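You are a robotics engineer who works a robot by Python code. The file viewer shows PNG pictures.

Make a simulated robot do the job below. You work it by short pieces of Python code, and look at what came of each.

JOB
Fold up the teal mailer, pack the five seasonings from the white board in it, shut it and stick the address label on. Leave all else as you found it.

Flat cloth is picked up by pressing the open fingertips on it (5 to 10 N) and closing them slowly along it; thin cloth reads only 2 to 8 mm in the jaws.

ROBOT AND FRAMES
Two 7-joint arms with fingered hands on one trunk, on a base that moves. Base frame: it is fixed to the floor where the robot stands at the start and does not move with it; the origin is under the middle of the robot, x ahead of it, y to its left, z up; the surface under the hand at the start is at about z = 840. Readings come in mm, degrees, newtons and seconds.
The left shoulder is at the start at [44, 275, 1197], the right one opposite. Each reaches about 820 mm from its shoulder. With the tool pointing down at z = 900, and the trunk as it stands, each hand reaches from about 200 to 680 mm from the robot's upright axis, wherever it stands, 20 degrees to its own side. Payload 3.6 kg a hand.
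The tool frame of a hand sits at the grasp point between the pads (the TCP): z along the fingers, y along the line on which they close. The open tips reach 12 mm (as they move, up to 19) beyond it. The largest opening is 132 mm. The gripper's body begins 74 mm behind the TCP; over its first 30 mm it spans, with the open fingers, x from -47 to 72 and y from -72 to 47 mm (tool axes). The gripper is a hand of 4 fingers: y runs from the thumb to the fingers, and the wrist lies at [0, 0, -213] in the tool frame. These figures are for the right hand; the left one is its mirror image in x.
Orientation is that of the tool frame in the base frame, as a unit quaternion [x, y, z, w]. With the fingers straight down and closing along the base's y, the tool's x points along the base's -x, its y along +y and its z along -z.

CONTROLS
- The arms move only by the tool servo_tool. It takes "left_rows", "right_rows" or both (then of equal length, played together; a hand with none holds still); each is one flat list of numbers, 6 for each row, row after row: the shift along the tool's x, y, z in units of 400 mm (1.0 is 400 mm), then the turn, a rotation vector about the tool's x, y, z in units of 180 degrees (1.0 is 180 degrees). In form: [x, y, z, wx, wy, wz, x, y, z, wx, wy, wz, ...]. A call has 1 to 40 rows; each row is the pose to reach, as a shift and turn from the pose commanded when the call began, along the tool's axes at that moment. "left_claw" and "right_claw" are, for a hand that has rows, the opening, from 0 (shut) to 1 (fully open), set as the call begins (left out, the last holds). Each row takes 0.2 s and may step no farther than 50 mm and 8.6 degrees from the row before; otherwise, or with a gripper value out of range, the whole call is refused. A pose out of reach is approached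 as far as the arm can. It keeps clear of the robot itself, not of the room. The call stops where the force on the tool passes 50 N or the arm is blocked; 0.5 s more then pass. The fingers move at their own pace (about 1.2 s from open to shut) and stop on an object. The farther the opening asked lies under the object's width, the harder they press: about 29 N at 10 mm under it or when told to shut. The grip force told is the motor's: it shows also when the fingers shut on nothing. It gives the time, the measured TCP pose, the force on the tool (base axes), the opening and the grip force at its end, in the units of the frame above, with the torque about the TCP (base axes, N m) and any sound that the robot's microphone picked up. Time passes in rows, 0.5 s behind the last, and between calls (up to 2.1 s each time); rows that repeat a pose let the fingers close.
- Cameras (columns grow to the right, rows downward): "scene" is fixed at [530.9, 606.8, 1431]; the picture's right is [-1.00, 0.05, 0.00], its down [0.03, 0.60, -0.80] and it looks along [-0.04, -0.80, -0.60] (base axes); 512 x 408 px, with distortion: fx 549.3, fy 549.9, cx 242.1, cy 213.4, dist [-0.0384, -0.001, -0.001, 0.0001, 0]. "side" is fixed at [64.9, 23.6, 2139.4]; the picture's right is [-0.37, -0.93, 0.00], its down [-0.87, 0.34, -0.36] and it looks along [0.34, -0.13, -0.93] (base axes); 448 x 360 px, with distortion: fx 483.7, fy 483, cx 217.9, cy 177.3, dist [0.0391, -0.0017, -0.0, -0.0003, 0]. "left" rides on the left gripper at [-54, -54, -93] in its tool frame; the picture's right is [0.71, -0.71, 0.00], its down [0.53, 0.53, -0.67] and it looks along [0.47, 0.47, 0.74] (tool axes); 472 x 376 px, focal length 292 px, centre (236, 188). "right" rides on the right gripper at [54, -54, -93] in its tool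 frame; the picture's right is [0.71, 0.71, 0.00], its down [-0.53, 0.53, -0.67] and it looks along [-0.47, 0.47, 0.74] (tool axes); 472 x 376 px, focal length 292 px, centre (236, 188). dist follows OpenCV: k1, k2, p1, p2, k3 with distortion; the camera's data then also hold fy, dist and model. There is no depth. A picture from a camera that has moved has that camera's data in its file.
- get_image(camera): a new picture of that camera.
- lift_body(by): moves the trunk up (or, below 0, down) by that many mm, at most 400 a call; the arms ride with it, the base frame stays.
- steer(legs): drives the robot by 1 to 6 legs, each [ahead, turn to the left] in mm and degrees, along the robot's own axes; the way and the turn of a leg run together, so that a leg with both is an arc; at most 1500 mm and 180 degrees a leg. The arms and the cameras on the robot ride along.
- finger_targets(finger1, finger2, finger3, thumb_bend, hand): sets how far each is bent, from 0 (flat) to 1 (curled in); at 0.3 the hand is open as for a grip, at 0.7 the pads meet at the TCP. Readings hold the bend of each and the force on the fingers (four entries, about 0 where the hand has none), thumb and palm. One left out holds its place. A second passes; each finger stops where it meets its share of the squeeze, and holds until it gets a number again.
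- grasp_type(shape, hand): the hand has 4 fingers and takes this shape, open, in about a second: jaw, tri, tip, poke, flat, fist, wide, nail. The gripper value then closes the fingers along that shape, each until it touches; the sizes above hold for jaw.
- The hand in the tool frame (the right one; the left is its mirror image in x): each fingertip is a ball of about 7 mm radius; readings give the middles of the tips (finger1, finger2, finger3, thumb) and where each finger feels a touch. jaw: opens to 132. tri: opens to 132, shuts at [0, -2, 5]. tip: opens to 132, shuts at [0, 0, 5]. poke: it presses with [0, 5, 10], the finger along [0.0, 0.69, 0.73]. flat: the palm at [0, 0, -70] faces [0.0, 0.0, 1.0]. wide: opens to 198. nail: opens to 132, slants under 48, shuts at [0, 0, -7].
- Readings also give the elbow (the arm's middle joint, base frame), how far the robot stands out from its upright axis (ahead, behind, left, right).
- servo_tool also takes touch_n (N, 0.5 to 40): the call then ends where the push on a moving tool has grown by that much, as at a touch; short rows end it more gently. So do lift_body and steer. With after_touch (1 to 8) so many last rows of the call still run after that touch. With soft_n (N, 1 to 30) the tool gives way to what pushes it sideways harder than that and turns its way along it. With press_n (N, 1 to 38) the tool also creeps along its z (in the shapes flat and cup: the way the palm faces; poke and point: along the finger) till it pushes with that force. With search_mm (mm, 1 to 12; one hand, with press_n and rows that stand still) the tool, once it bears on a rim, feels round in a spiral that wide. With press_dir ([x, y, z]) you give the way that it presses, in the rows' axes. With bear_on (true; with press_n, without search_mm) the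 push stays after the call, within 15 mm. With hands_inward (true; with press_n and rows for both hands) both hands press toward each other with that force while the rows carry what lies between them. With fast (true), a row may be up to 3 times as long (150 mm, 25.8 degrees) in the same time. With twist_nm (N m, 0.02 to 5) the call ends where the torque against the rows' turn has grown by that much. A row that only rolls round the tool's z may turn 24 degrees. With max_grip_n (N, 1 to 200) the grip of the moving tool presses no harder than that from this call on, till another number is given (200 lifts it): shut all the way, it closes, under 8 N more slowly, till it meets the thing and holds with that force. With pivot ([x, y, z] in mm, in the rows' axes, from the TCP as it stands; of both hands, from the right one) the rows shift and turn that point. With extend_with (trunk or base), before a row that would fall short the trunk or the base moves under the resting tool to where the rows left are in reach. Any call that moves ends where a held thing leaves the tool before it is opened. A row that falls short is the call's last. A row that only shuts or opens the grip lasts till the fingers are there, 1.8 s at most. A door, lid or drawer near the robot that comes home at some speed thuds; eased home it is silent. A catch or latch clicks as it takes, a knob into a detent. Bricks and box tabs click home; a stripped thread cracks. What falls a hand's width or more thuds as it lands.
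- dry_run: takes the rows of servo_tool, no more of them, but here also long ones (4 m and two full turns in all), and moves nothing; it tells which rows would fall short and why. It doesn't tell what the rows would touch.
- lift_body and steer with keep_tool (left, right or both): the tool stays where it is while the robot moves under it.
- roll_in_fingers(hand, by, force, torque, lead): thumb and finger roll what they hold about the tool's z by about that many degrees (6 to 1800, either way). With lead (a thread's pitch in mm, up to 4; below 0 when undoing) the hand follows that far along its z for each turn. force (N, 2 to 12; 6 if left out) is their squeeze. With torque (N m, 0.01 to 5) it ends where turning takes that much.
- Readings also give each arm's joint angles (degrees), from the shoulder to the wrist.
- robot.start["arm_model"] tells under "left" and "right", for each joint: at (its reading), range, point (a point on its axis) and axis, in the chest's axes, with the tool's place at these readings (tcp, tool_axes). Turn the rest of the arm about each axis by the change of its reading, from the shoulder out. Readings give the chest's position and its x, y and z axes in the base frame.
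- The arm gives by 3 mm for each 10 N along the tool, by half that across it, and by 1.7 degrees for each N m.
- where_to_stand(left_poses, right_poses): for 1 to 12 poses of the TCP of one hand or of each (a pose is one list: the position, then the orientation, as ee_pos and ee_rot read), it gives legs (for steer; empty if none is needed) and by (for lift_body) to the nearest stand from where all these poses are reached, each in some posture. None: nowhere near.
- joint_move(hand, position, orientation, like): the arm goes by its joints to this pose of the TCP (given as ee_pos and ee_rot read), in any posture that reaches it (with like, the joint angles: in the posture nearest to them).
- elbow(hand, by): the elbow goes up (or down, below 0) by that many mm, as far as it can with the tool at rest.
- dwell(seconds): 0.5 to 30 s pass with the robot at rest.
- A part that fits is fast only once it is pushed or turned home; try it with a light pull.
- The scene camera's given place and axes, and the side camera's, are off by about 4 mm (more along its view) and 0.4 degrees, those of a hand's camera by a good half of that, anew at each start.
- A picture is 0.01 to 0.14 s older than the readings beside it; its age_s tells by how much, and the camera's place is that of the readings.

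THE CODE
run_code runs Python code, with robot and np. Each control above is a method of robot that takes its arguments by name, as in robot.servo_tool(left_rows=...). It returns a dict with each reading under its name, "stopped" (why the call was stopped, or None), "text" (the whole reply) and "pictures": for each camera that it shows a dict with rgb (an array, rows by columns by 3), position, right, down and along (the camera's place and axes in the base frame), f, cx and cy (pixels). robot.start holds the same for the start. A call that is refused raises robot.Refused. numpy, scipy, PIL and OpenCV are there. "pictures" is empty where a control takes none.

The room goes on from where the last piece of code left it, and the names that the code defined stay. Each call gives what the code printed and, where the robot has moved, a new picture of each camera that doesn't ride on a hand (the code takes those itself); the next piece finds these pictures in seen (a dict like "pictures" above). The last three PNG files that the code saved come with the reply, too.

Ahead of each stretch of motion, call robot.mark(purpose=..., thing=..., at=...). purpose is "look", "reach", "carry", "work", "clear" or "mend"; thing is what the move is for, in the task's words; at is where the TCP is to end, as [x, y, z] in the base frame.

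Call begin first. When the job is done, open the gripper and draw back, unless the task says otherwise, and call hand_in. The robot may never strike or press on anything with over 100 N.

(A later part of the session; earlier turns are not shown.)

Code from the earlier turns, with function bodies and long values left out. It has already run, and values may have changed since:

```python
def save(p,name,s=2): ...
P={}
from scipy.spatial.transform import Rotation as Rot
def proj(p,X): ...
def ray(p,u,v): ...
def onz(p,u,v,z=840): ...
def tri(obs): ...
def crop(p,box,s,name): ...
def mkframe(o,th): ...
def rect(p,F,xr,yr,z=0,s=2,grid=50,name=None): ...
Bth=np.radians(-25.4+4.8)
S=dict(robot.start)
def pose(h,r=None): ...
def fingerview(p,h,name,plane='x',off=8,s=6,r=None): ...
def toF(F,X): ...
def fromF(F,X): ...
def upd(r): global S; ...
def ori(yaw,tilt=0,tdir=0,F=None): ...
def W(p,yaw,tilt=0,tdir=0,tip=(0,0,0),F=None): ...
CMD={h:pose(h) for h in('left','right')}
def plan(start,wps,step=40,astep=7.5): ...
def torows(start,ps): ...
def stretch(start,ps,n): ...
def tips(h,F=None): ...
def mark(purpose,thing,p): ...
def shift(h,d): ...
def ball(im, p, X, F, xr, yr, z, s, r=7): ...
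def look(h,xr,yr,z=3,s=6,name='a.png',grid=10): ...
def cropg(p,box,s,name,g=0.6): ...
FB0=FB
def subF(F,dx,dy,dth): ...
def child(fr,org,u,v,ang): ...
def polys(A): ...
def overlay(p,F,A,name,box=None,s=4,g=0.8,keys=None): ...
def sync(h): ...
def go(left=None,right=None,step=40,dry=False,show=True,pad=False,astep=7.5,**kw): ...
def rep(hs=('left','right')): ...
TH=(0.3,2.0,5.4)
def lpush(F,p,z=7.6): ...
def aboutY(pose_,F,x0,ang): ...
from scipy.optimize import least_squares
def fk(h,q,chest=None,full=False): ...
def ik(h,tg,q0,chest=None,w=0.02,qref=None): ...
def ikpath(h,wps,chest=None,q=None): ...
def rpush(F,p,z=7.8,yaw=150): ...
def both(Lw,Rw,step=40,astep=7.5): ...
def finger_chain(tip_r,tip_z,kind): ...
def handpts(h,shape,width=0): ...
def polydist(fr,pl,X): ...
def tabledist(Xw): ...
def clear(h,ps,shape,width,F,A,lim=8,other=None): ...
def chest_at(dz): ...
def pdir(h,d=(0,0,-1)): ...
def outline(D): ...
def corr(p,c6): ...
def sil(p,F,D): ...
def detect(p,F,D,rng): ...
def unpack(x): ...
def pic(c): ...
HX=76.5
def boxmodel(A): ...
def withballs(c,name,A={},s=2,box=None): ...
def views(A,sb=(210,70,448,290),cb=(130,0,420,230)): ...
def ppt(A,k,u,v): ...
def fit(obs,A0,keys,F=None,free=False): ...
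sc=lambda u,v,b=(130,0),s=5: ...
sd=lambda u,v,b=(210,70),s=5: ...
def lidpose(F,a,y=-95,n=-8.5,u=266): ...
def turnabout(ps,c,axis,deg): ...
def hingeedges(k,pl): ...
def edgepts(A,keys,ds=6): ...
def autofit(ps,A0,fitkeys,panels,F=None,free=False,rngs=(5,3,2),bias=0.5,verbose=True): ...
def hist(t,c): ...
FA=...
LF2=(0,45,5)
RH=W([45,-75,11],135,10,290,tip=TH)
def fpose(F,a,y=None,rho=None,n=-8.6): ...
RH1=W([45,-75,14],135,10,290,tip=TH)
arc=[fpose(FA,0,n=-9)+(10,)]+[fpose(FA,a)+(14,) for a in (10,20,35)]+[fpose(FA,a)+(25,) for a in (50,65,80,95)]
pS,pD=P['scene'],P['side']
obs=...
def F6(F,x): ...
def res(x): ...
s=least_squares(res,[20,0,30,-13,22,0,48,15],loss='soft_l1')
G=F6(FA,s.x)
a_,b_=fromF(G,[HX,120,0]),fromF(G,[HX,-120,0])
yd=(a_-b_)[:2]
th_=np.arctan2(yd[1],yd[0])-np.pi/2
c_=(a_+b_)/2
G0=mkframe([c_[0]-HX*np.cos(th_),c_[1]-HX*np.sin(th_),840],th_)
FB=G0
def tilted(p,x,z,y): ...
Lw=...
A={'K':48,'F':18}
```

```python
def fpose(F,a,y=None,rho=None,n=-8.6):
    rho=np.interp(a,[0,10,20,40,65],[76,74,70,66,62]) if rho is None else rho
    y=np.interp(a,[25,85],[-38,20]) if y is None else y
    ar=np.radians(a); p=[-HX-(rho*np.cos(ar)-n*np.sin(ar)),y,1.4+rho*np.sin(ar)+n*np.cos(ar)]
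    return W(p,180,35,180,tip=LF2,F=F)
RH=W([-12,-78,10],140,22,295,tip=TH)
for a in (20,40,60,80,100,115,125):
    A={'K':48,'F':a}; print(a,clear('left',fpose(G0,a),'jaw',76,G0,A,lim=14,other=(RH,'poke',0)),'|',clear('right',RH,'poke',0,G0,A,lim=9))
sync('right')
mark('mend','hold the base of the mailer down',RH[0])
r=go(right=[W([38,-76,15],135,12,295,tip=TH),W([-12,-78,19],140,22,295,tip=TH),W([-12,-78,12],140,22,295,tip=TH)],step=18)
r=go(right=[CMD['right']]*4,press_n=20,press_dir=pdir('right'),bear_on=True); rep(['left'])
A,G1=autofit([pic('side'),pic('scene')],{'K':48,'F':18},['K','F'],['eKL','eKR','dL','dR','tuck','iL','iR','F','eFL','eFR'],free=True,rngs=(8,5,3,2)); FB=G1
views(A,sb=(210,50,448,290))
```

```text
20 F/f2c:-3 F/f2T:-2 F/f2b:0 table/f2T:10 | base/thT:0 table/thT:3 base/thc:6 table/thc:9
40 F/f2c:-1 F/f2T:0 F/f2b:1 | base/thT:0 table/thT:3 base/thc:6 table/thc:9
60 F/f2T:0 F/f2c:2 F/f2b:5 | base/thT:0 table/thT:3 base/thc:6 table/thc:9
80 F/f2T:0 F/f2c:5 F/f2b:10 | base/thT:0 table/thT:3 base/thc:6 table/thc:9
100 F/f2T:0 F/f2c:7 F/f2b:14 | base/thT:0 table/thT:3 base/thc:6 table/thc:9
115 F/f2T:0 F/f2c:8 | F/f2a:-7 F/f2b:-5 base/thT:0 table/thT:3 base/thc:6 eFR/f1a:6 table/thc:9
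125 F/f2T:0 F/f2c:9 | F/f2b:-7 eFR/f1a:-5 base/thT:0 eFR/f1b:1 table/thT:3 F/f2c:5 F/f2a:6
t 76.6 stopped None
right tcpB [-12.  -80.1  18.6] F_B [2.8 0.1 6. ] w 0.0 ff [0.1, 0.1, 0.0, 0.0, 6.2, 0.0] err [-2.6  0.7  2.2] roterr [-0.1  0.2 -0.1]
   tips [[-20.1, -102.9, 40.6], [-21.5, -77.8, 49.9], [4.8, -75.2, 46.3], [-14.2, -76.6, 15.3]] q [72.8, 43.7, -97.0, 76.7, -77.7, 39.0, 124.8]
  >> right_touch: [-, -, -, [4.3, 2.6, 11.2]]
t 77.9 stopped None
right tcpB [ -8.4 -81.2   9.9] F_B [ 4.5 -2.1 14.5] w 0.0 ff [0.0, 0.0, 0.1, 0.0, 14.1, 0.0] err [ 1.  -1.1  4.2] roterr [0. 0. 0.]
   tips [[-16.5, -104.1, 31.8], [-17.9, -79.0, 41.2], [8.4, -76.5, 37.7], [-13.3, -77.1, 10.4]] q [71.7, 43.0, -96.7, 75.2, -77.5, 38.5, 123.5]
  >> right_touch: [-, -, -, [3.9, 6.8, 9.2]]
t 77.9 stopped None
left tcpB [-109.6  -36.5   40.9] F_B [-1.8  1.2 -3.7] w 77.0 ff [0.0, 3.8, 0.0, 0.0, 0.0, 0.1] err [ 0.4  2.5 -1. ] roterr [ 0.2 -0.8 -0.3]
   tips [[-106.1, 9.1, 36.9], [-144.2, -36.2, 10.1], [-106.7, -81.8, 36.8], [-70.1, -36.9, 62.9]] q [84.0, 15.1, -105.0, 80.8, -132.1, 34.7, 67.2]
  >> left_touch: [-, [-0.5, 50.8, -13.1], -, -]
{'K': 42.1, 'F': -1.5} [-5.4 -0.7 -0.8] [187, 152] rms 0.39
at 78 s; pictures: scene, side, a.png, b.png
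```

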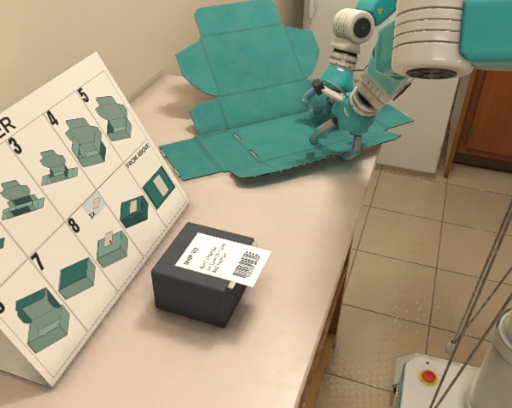

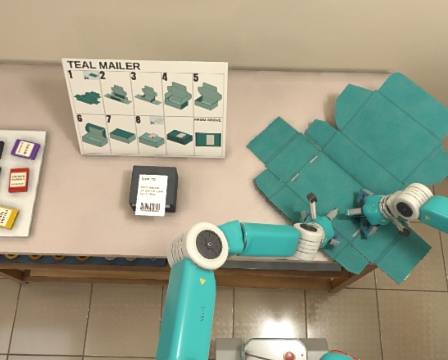

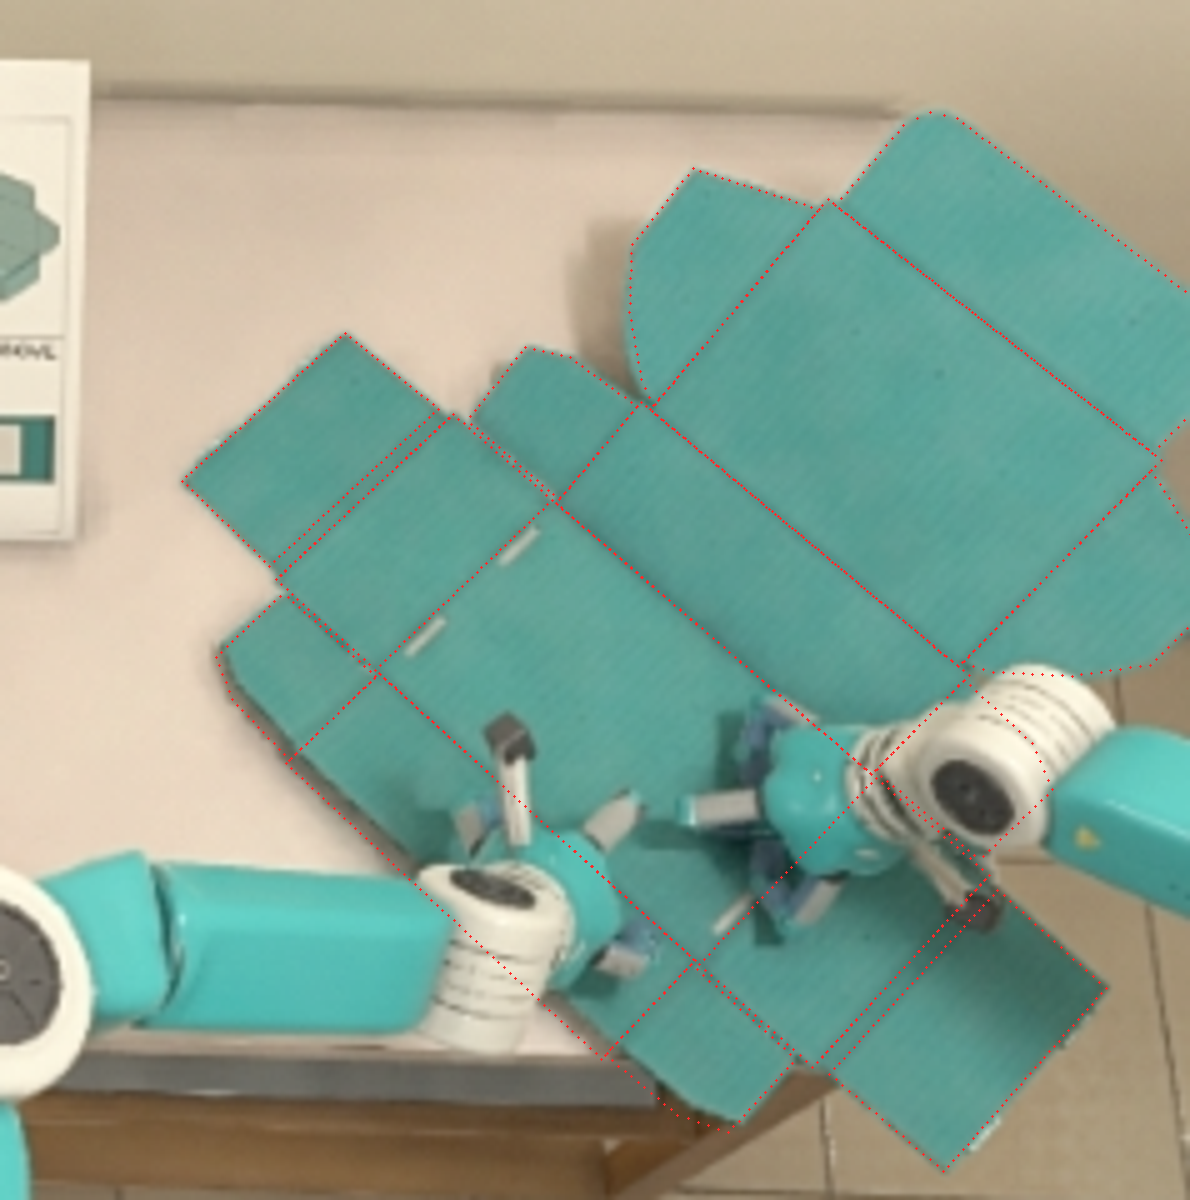

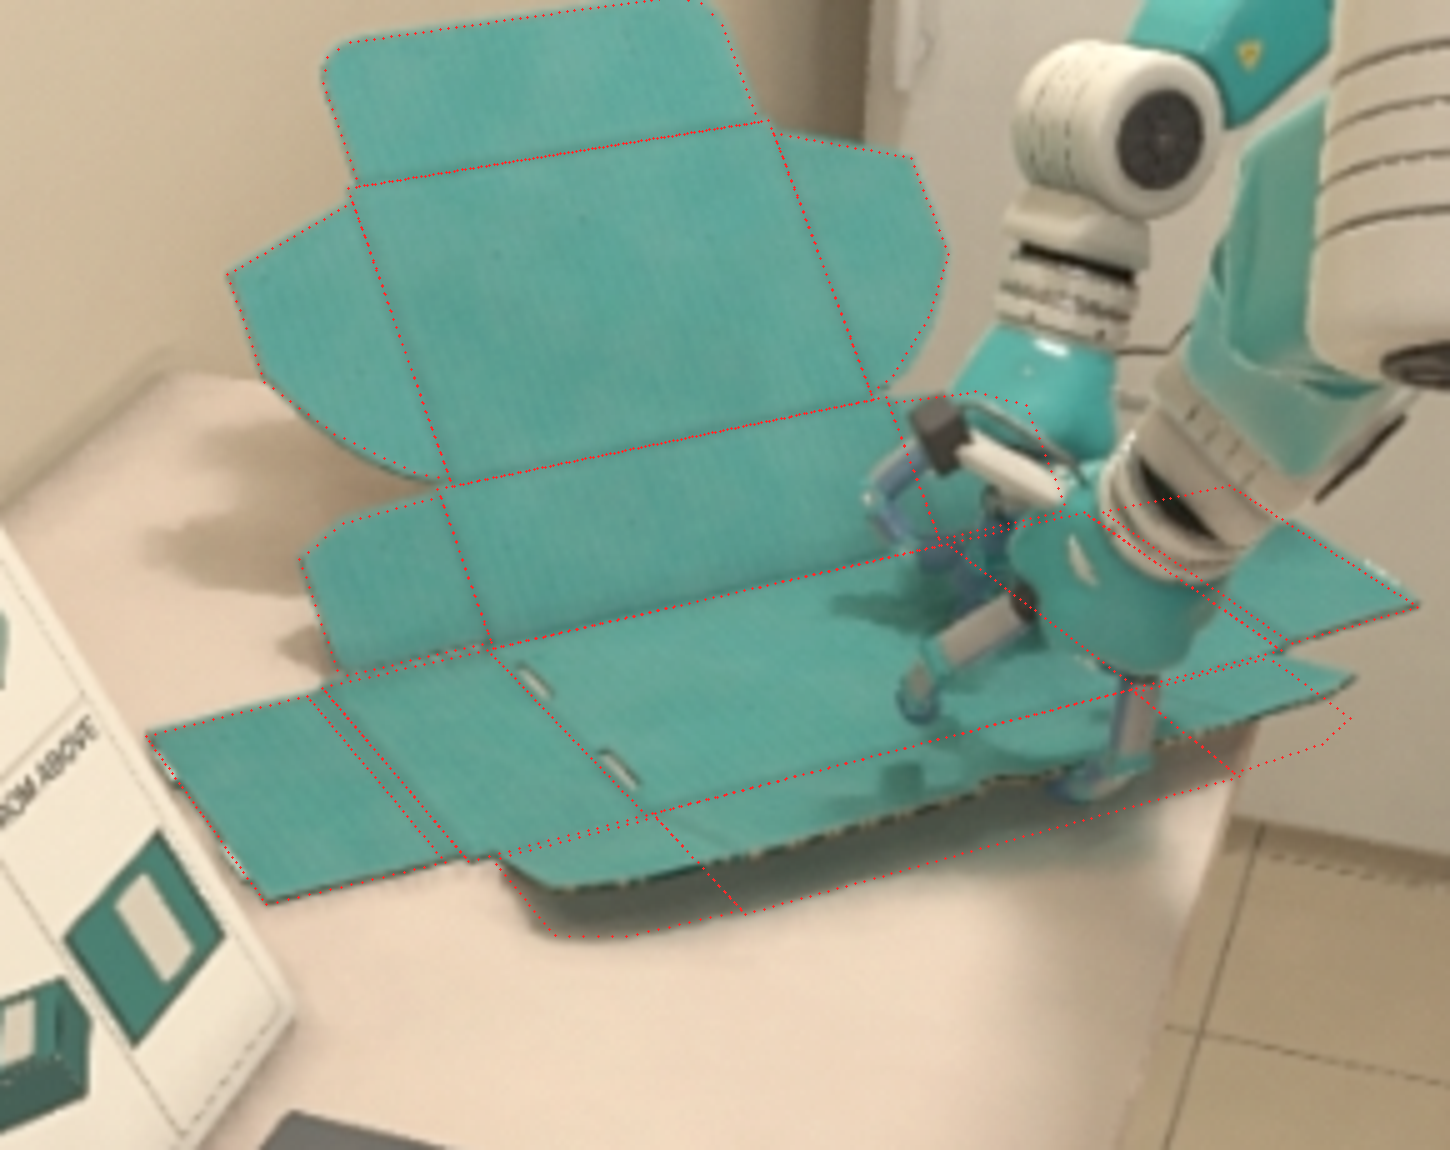

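```python
A,G1=autofit([P['side'],P['scene']],{'K':43,'F':16},['K'],['eKL','eKR','dL','dR','tuck','iL','iR'],F=G0,free=True,rngs=(6,3,2)); FB=G1
sync('left'); print(tips('left')[1])
def fpose(F,a,y=None,rho=None,n=-8.6):
    rho=np.interp(a,[16,25,40,65],[66,66,65,62]) if rho is None else rho
    y=np.interp(a,[30,95],[-36,15]) if y is None else y
    ar=np.radians(a); p=[-HX-(rho*np.cos(ar)-n*np.sin(ar)),y,1.4+rho*np.sin(ar)+n*np.cos(ar)]
    return W(p,180,35,180,tip=LF2,F=F)
arc=[fpose(G1,a)+(10,) for a in (25,40,55)]
mark('work','fold the front wall of the mailer',fpose(G1,105)[0])
r=go(left=arc); rep(['right'])
if tips('right')[3][2]<13 and not S['stopped']:
    r=go(left=[fpose(G1,a)+(16,) for a in (70,85,97,105)]); rep(['right'])
A['F']=105; views(A,sb=(210,50,448,290))
```

```text
{'K': 42.1} [-5.3 -0.9 -0.8] [164, 151] rms 0.40
[-138.4  -37.2   10.1]
t 79.8 stopped None
left tcpB [-85.4 -17.9  78. ] F_B [-3.5 -2.8 -3. ] w 77.1 ff [0.0, 4.6, 0.1, 0.1, 0.0, 0.1] err [ 0.4 -1.6 -0.1] roterr [-0.5  0.4  0.5]
   tips [[-82.6, 27.6, 73.3], [-120.7, -18.4, 48.0], [-82.0, -63.3, 74.4], [-45.4, -17.5, 99.1]] q [90.0, 16.1, -106.0, 77.9, -117.1, 31.7, 57.3]
  >> left_touch: [-, [0.7, 42.0, 4.3], -, -]
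t 79.8 stopped None
right tcpB [ -4.2 -75.3  11.7] F_B [ 1.9  3.4 21. ] w 0.0 ff [0.1, 0.1, 0.0, 0.0, 20.9, 0.0] err [-1.2  4.   6. ] roterr [ 0.8  0.  -0.1]
   tips [[-12.0, -98.6, 33.3], [-13.7, -73.6, 43.0], [12.5, -70.7, 39.5], [-7.0, -72.6, 10.5]] q [71.5, 42.6, -96.3, 74.7, -77.3, 38.2, 123.2]
  >> right_touch: [-, -, -, [4.0, 5.3, 10.6]]
t 81.6 stopped None
left tcpB [-33.8  15.   94.5] F_B [-3.6 -1.6 -0.4] w 75.9 ff [0.0, 3.2, 0.0, 0.0, 0.0, 0.0] err [ 0.9 -0.   1.1] roterr [-0.2  0.6  0.4]
   tips [[-31.0, 60.6, 90.1], [-66.1, 14.5, 65.5], [-30.5, -30.3, 90.7], [6.2, 15.3, 115.5]] q [88.7, 10.3, -101.7, 57.8, -94.5, 31.9, 29.0]
  >> left_touch: [-, [1.9, 39.8, 9.0], -, -]
t 81.6 stopped None
right tcpB [ -6.7 -75.5  12. ] F_B [ 0.8  3.4 21. ] w 0.0 ff [0.0, 0.1, 0.1, 0.0, 21.7, 0.0] err [-3.7  3.8  6.3] roterr [ 0.9  0.2 -0.2]
   tips [[-14.5, -98.8, 33.6], [-16.2, -73.9, 43.3], [10.1, -71.0, 39.8], [-8.8, -73.4, 9.8]] q [71.6, 42.6, -96.3, 74.8, -77.2, 38.2, 123.2]
  >> right_touch: [-, -, -, [4.2, 3.6, 11.4]]
at 82 s; pictures: scene, side, a.png, b.png
```

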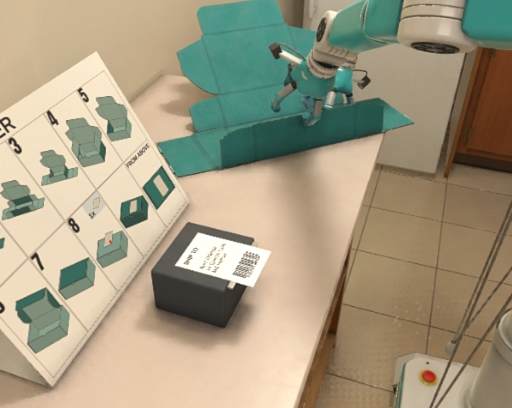

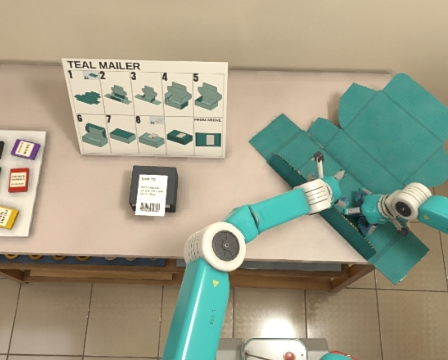

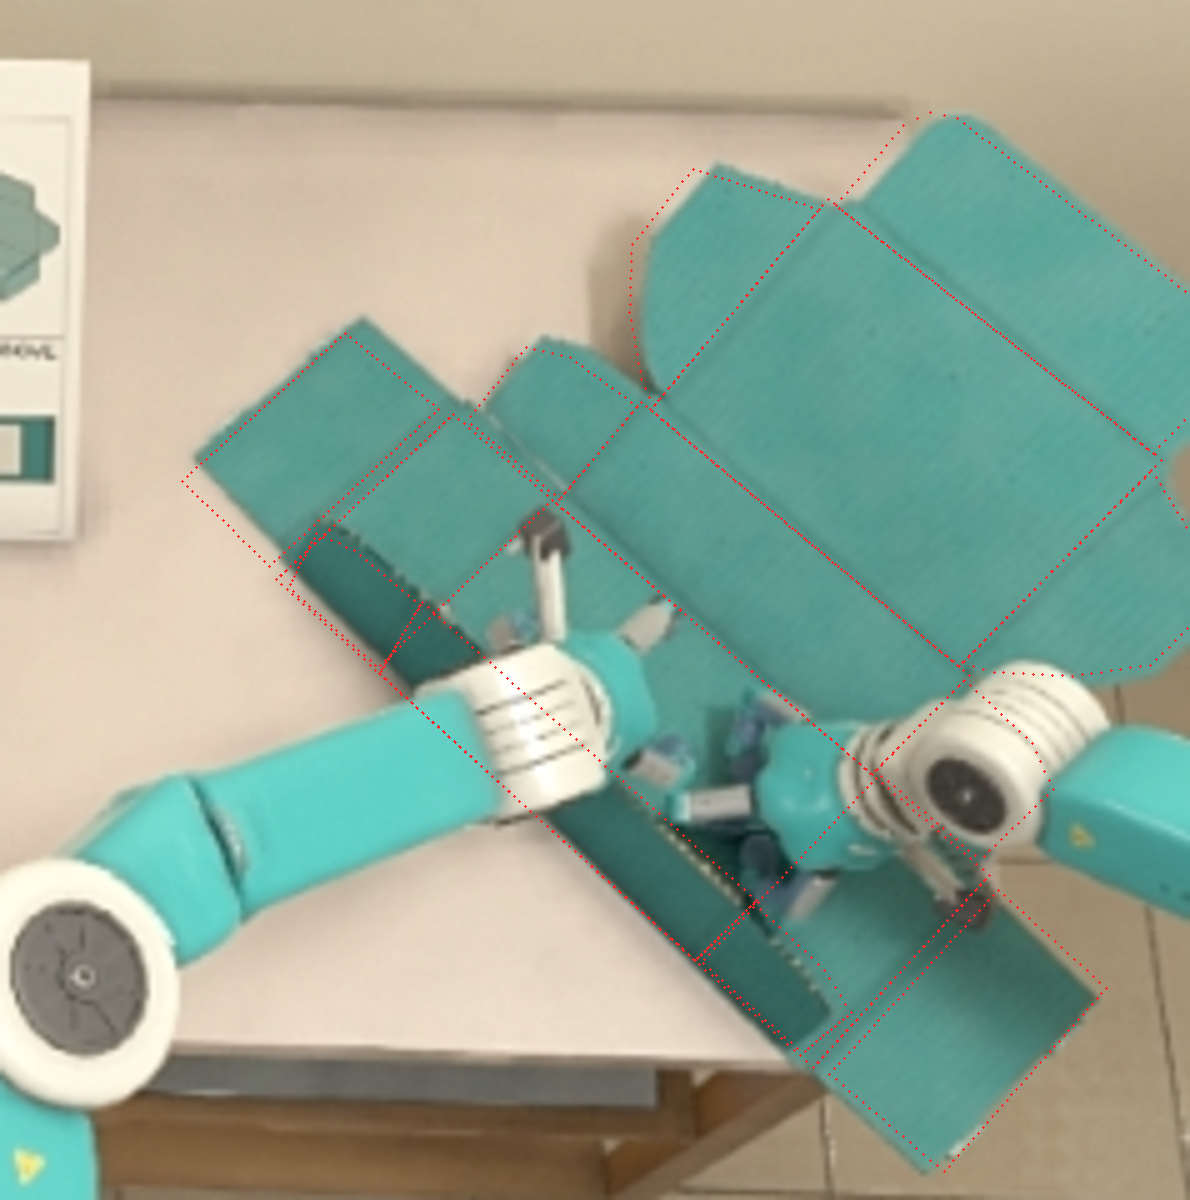

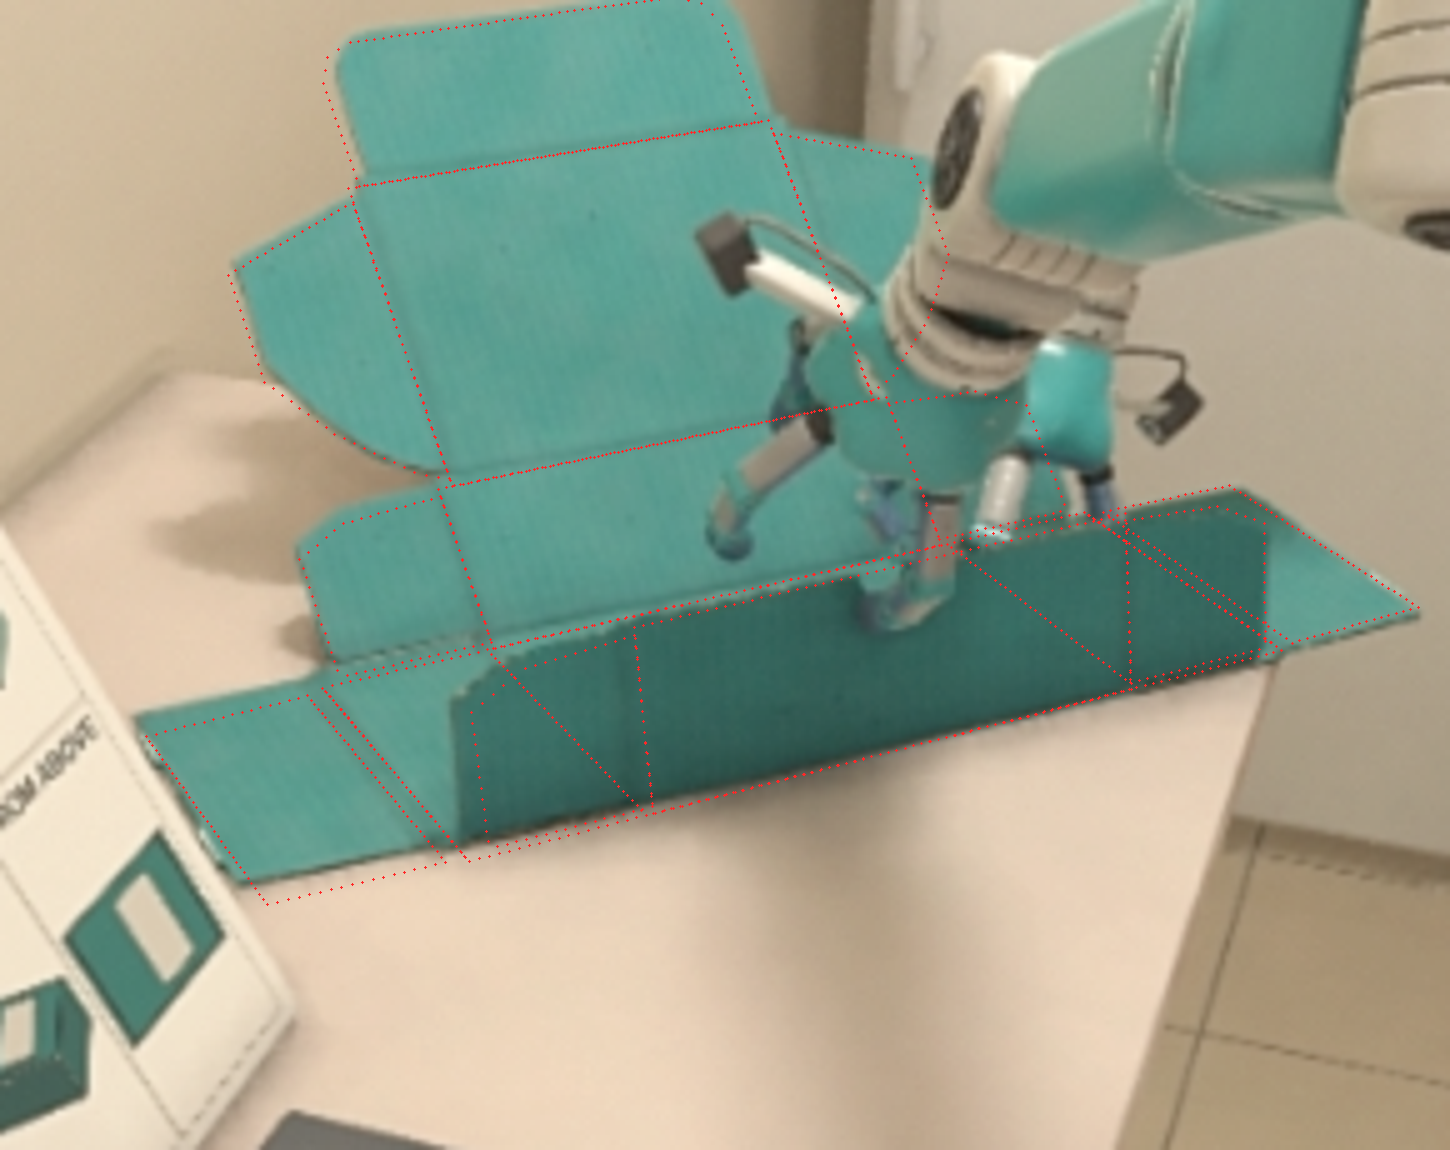

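```python
mark('work','hold the front wall folded',CMD['left'][0])
for s_ in (2,4):
    r=upd(robot.dwell(seconds=s_)); print(S['time'],S['left_finger forces'],np.array(S['left_contact_force'])@FB[1])
A,G1=autofit([pic('side'),pic('scene')],{'K':42,'F':103},['K'],['eKL','eKR','dL','dR','tuck','iL','iR'],F=subF(G1,3,0,-2.4),free=True,rngs=(6,3,2)); FB=G1
print(toF(FB0,G1[0]),np.degrees(np.arctan2(G1[1][1,0],G1[1][0,0])-Bth),tips('left')[1])
```

```text
83.6 [0.0, 2.9, 0.0, 0.0, 0.0, 0.0] [-2.6 -1.2  1.9]
87.6 [0.0, 2.9, 0.1, 0.0, 0.0, 0.0] [-3.  -0.7  1.5]
{'K': 42.2} [ 0.5  3.  -0.1] [159, 161] rms 0.48
[ 15.1 -93.    0. ] -48.98799280315887 [-74.5   9.7  66.6]
at 88 s; pictures: scene, side
```

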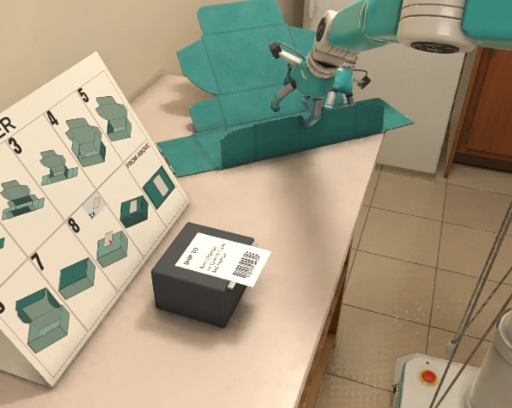

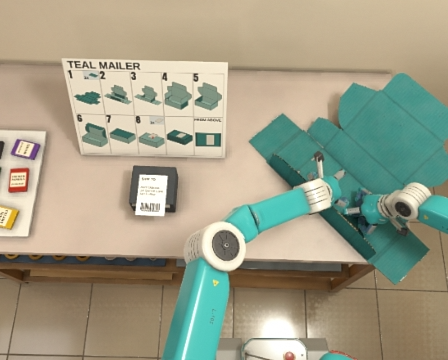

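```python
sync('left')
def fpose(F,a,y=12,rho=62,n=-8.6,yaw=180,tip=LF2,tilt=35):
    ar=np.radians(a); p=[-HX-(rho*np.cos(ar)-n*np.sin(ar)),y,1.4+rho*np.sin(ar)+n*np.cos(ar)]
    return W(p,yaw,tilt,180,tip=tip,F=F)
mark('clear','front wall of the mailer',fpose(G1,30)[0])
for aa in ((90,80),(70,60),(48,36)):
    r=go(left=[fpose(G1,a)+(15,) for a in aa],show=False); t=tips('left')[1]
    print(aa,t,np.degrees(np.arctan2(t[2]-1.4,-HX-t[0])+np.arcsin(8.4/np.hypot(t[2]-1.4,-HX-t[0]))),S['left_finger forces'])
A,G1=autofit([pic('side'),pic('scene')],{'K':42,'F':42},['K','F'],['eKL','eKR','dL','dR','tuck','iL','iR','eFL','eFR','F'],F=G1,free=True,rngs=(3,2,2)); FB=G1
views(A,sb=(210,50,448,290))
```

```text
(90, 80) [-93.8  12.4  59.4] 81.40051242994964 [0.0, 1.3, 0.0, 0.1, 0.0, 0.0]
(70, 60) [-113.8   11.3   46.8] 58.76340861188848 [0.1, 0.2, 0.0, 0.1, 0.1, 0.0]
(48, 36) [-130.4   13.9   27.2] 33.6910477229532 [0.0, 0.0, 0.0, 0.0, 0.0, 0.1]
{'K': 42.1, 'F': 37.0} [-0.1  0.1  0. ] [163, 176] rms 0.47
at 91 s; pictures: scene, side, a.png, b.png
```

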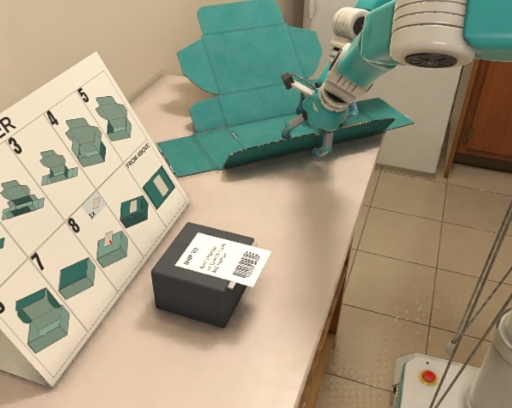

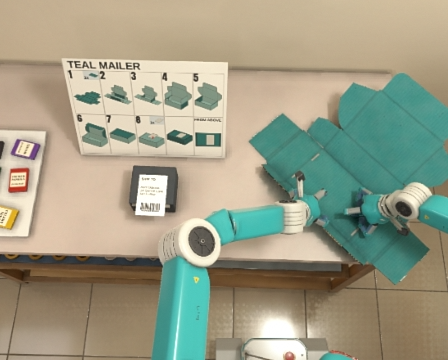

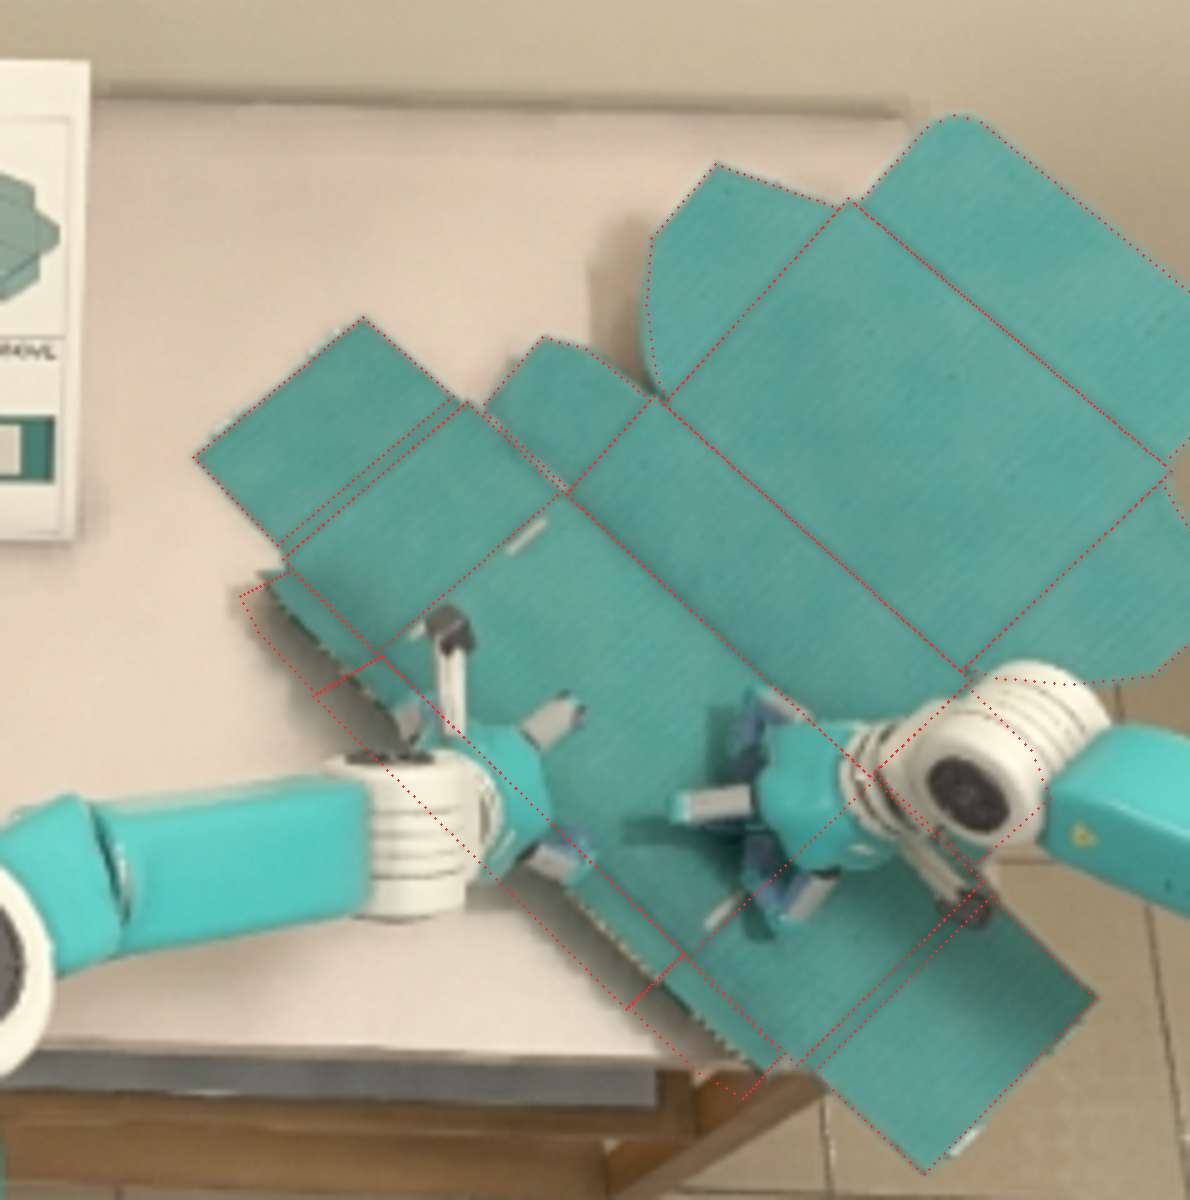

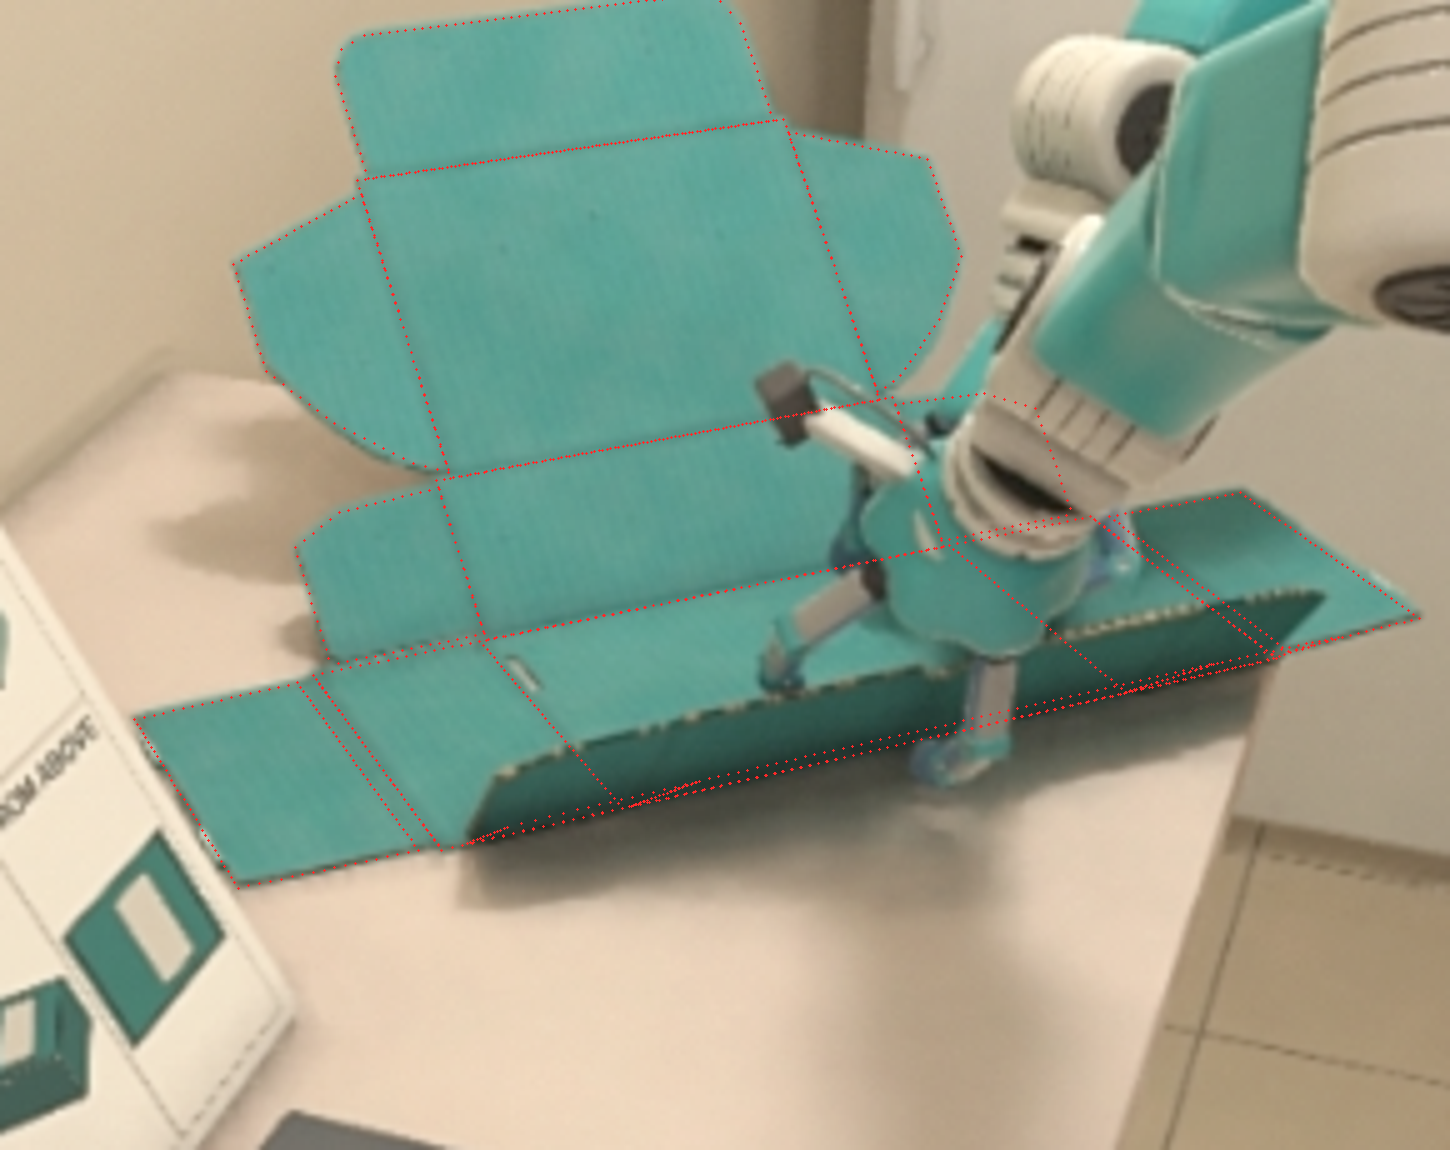

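```python
A=fit([(P['scene'],'eFL',72.5,59,sc(497,775)),(P['scene'],'eFR',72.5,59,sc(1327,596)),(P['side'],'eFL',72.5,59,sd(258,572,(210,50)))],{'K':42,'F':56},['F'])
FC=subF(FB0,-120,-40,-3)
def onwall(F,rho,n,y,yaw,a=56):
    ar=np.radians(a); return W([-HX-(rho*np.cos(ar)-n*np.sin(ar)),y,1.4+rho*np.sin(ar)+n*np.cos(ar)],yaw,90-a,180,F=F)
Lw=[onwall(G1,94,10,18,184),onwall(G1,96,0,25,225),onwall(G1,60,0,25,225)]
def betw(Fa,Fb,t):
    d=toF(Fa,Fb[0]); a=np.degrees(np.arctan2((Fa[1].T@Fb[1])[1,0],(Fa[1].T@Fb[1])[0,0])); return subF(Fa,d[0]*t,d[1]*t,a*t)
drag=[onwall(betw(G1,FC,t),60,0,25,225) for t in (0.25,0.5,0.75,1)]
RP=W([-70,-300,170],110,30,255,tip=TH,F=FB0)
sync('right'); Rw=[shift('right',[0,0,45]),RP]
for w_ in plan(CMD['left'],Lw,15,10): print(clear('left',w_,'jaw',76,G1,A,lim=5),end=';')
print()
for w_ in plan(CMD['right'],Rw,25): print(clear('right',w_,'poke',0,G1,A,lim=8),end=';')
print()
for t in (0,.25,.5,.75,1): print(clear('right',RP,'poke',0,betw(G1,FC,t),A,lim=25),end=';')
ikpath('left',Lw+drag); go(left=Lw+drag,right=Rw,dry=True,pad=True)
```

```text
{'F': 55.9} [] res [-0.7  0.8 -0.7 -0.2  0.4  0.1]
F/f1c:4 F/f1T:5;F/f1T:2;;F/f1T:4;;;;;;;;
;;;;;;;;;;;
;;;;;0 [  85.   26. -100.   83. -115.   33.   48.] err 0 0 elbow [-225.  337.  397.]
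1 [  76.   28.  -89.   84. -120.   41.   81.] err 0 0 elbow [-234.  362.  357.]
2 [  74.   23.  -90.   75. -118.   38.   77.] err 0 0 elbow [-236.  336.  338.]
3 [  71.   24.  -88.   90. -138.   52.  106.] err 0 0 elbow [-242.  347.  323.]
4 [  71.   21.  -91.   99. -147.   66.  128.] err 0 0 elbow [-243.  332.  316.]
5 [  71.   15.  -93.  103. -148.   80.  145.] err 0 0 elbow [-245.  300.  309.]
6 [  70.    7.  -93.  104. -147.   93.  159.] err 0 0 elbow [-255.  263.  295.]
16 rows every row is in reach []
at 91 s; pictures: scene, side
```

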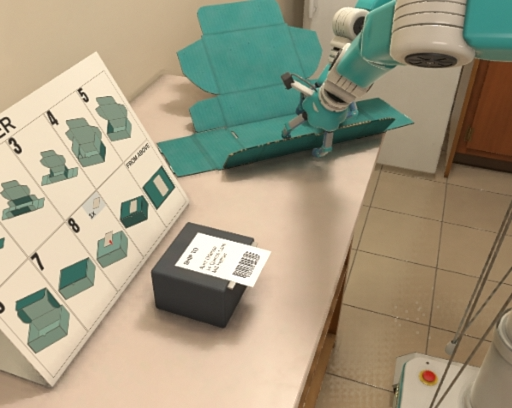

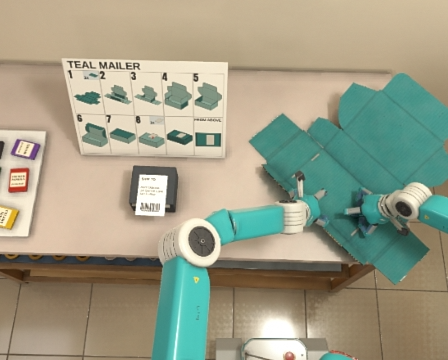

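```python
Lw=[onwall(G1,95,12,18,178),onwall(G1,96,0,28,135),onwall(G1,60,0,28,135)]
drag=[onwall(betw(G1,FC,t),60,0,28,135) for t in (0.25,0.5,0.75,1)]
r=go(left=Lw+drag,dry=True)
if 'every row' in r['text']:
    mark('reach','front wall of the mailer, as a handle',Lw[-1][0])
    r=go(left=Lw,step=25,left_claw=0.5)
    r=go(left=[CMD['left']],left_claw=0.0,max_grip_n=20)
    mark('clear','base of the mailer',RP[0])
    r=go(right=Rw,astep=8.3)
    views(A,sb=(210,50,448,290)); pic('left'); withballs('left','c.png',A)
```

```text
16 rows every row is in reach []
t 93.6 stopped None
left tcpB [-108.6   28.7   48.4] F_B [ 0.   0.9 -1.1] w 64.9 ff [0.1, 0.0, 0.1, 0.0, 0.0, 0.0] err [ 1.4  0.7 -2.7] roterr [-0.1 -0.3 -0.3]
   tips [[-81.5, 57.5, 61.3], [-129.3, 56.3, 27.8], [-127.8, 1.2, 28.8], [-82.5, 0.8, 59.3]] q [95.5, 16.2, -123.3, 74.5, -106.0, 13.9, 7.6]
t 95.9 stopped None
left tcpB [-108.6   28.9   48.1] F_B [-0.9  0.4  0.7] w 4.0 ff [2.2, 1.8, 0.5, 0.0, 0.1, 0.1] err [ 1.5  0.9 -3. ] roterr [ 0.1 -0.2 -0.2]
   tips [[-99.2, 34.3, 45.3], [-111.4, 36.1, 38.2], [-112.5, 20.3, 38.4], [-100.3, 22.3, 47.6]] q [95.5, 16.2, -123.3, 74.4, -105.9, 13.9, 7.5]
  >> left_touch: [[-4.4, 2.7, 6.6], [-3.4, 6.9, 6.2], [8.2, -3.9, 5.9], -]
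t 98.0 stopped None
right tcpB [ 103.5 -205.4  169.4] F_B [-0.3 -0.2  0.1] w 0.0 ff [0.1, 0.0, 0.0, 0.0, 0.0, 0.1] err [-0.2 -2.7 -4.5] roterr [-0.8 -0.1  0.2]
   tips [[103.5, -232.4, 187.7], [94.5, -210.7, 200.4], [118.6, -199.6, 197.9], [102.0, -203.4, 163.9]] q [71.6, 74.4, -81.5, 86.0, -57.3, 57.6, 83.5]
at 98 s; pictures: scene, side, a.png, b.png, c.png
```

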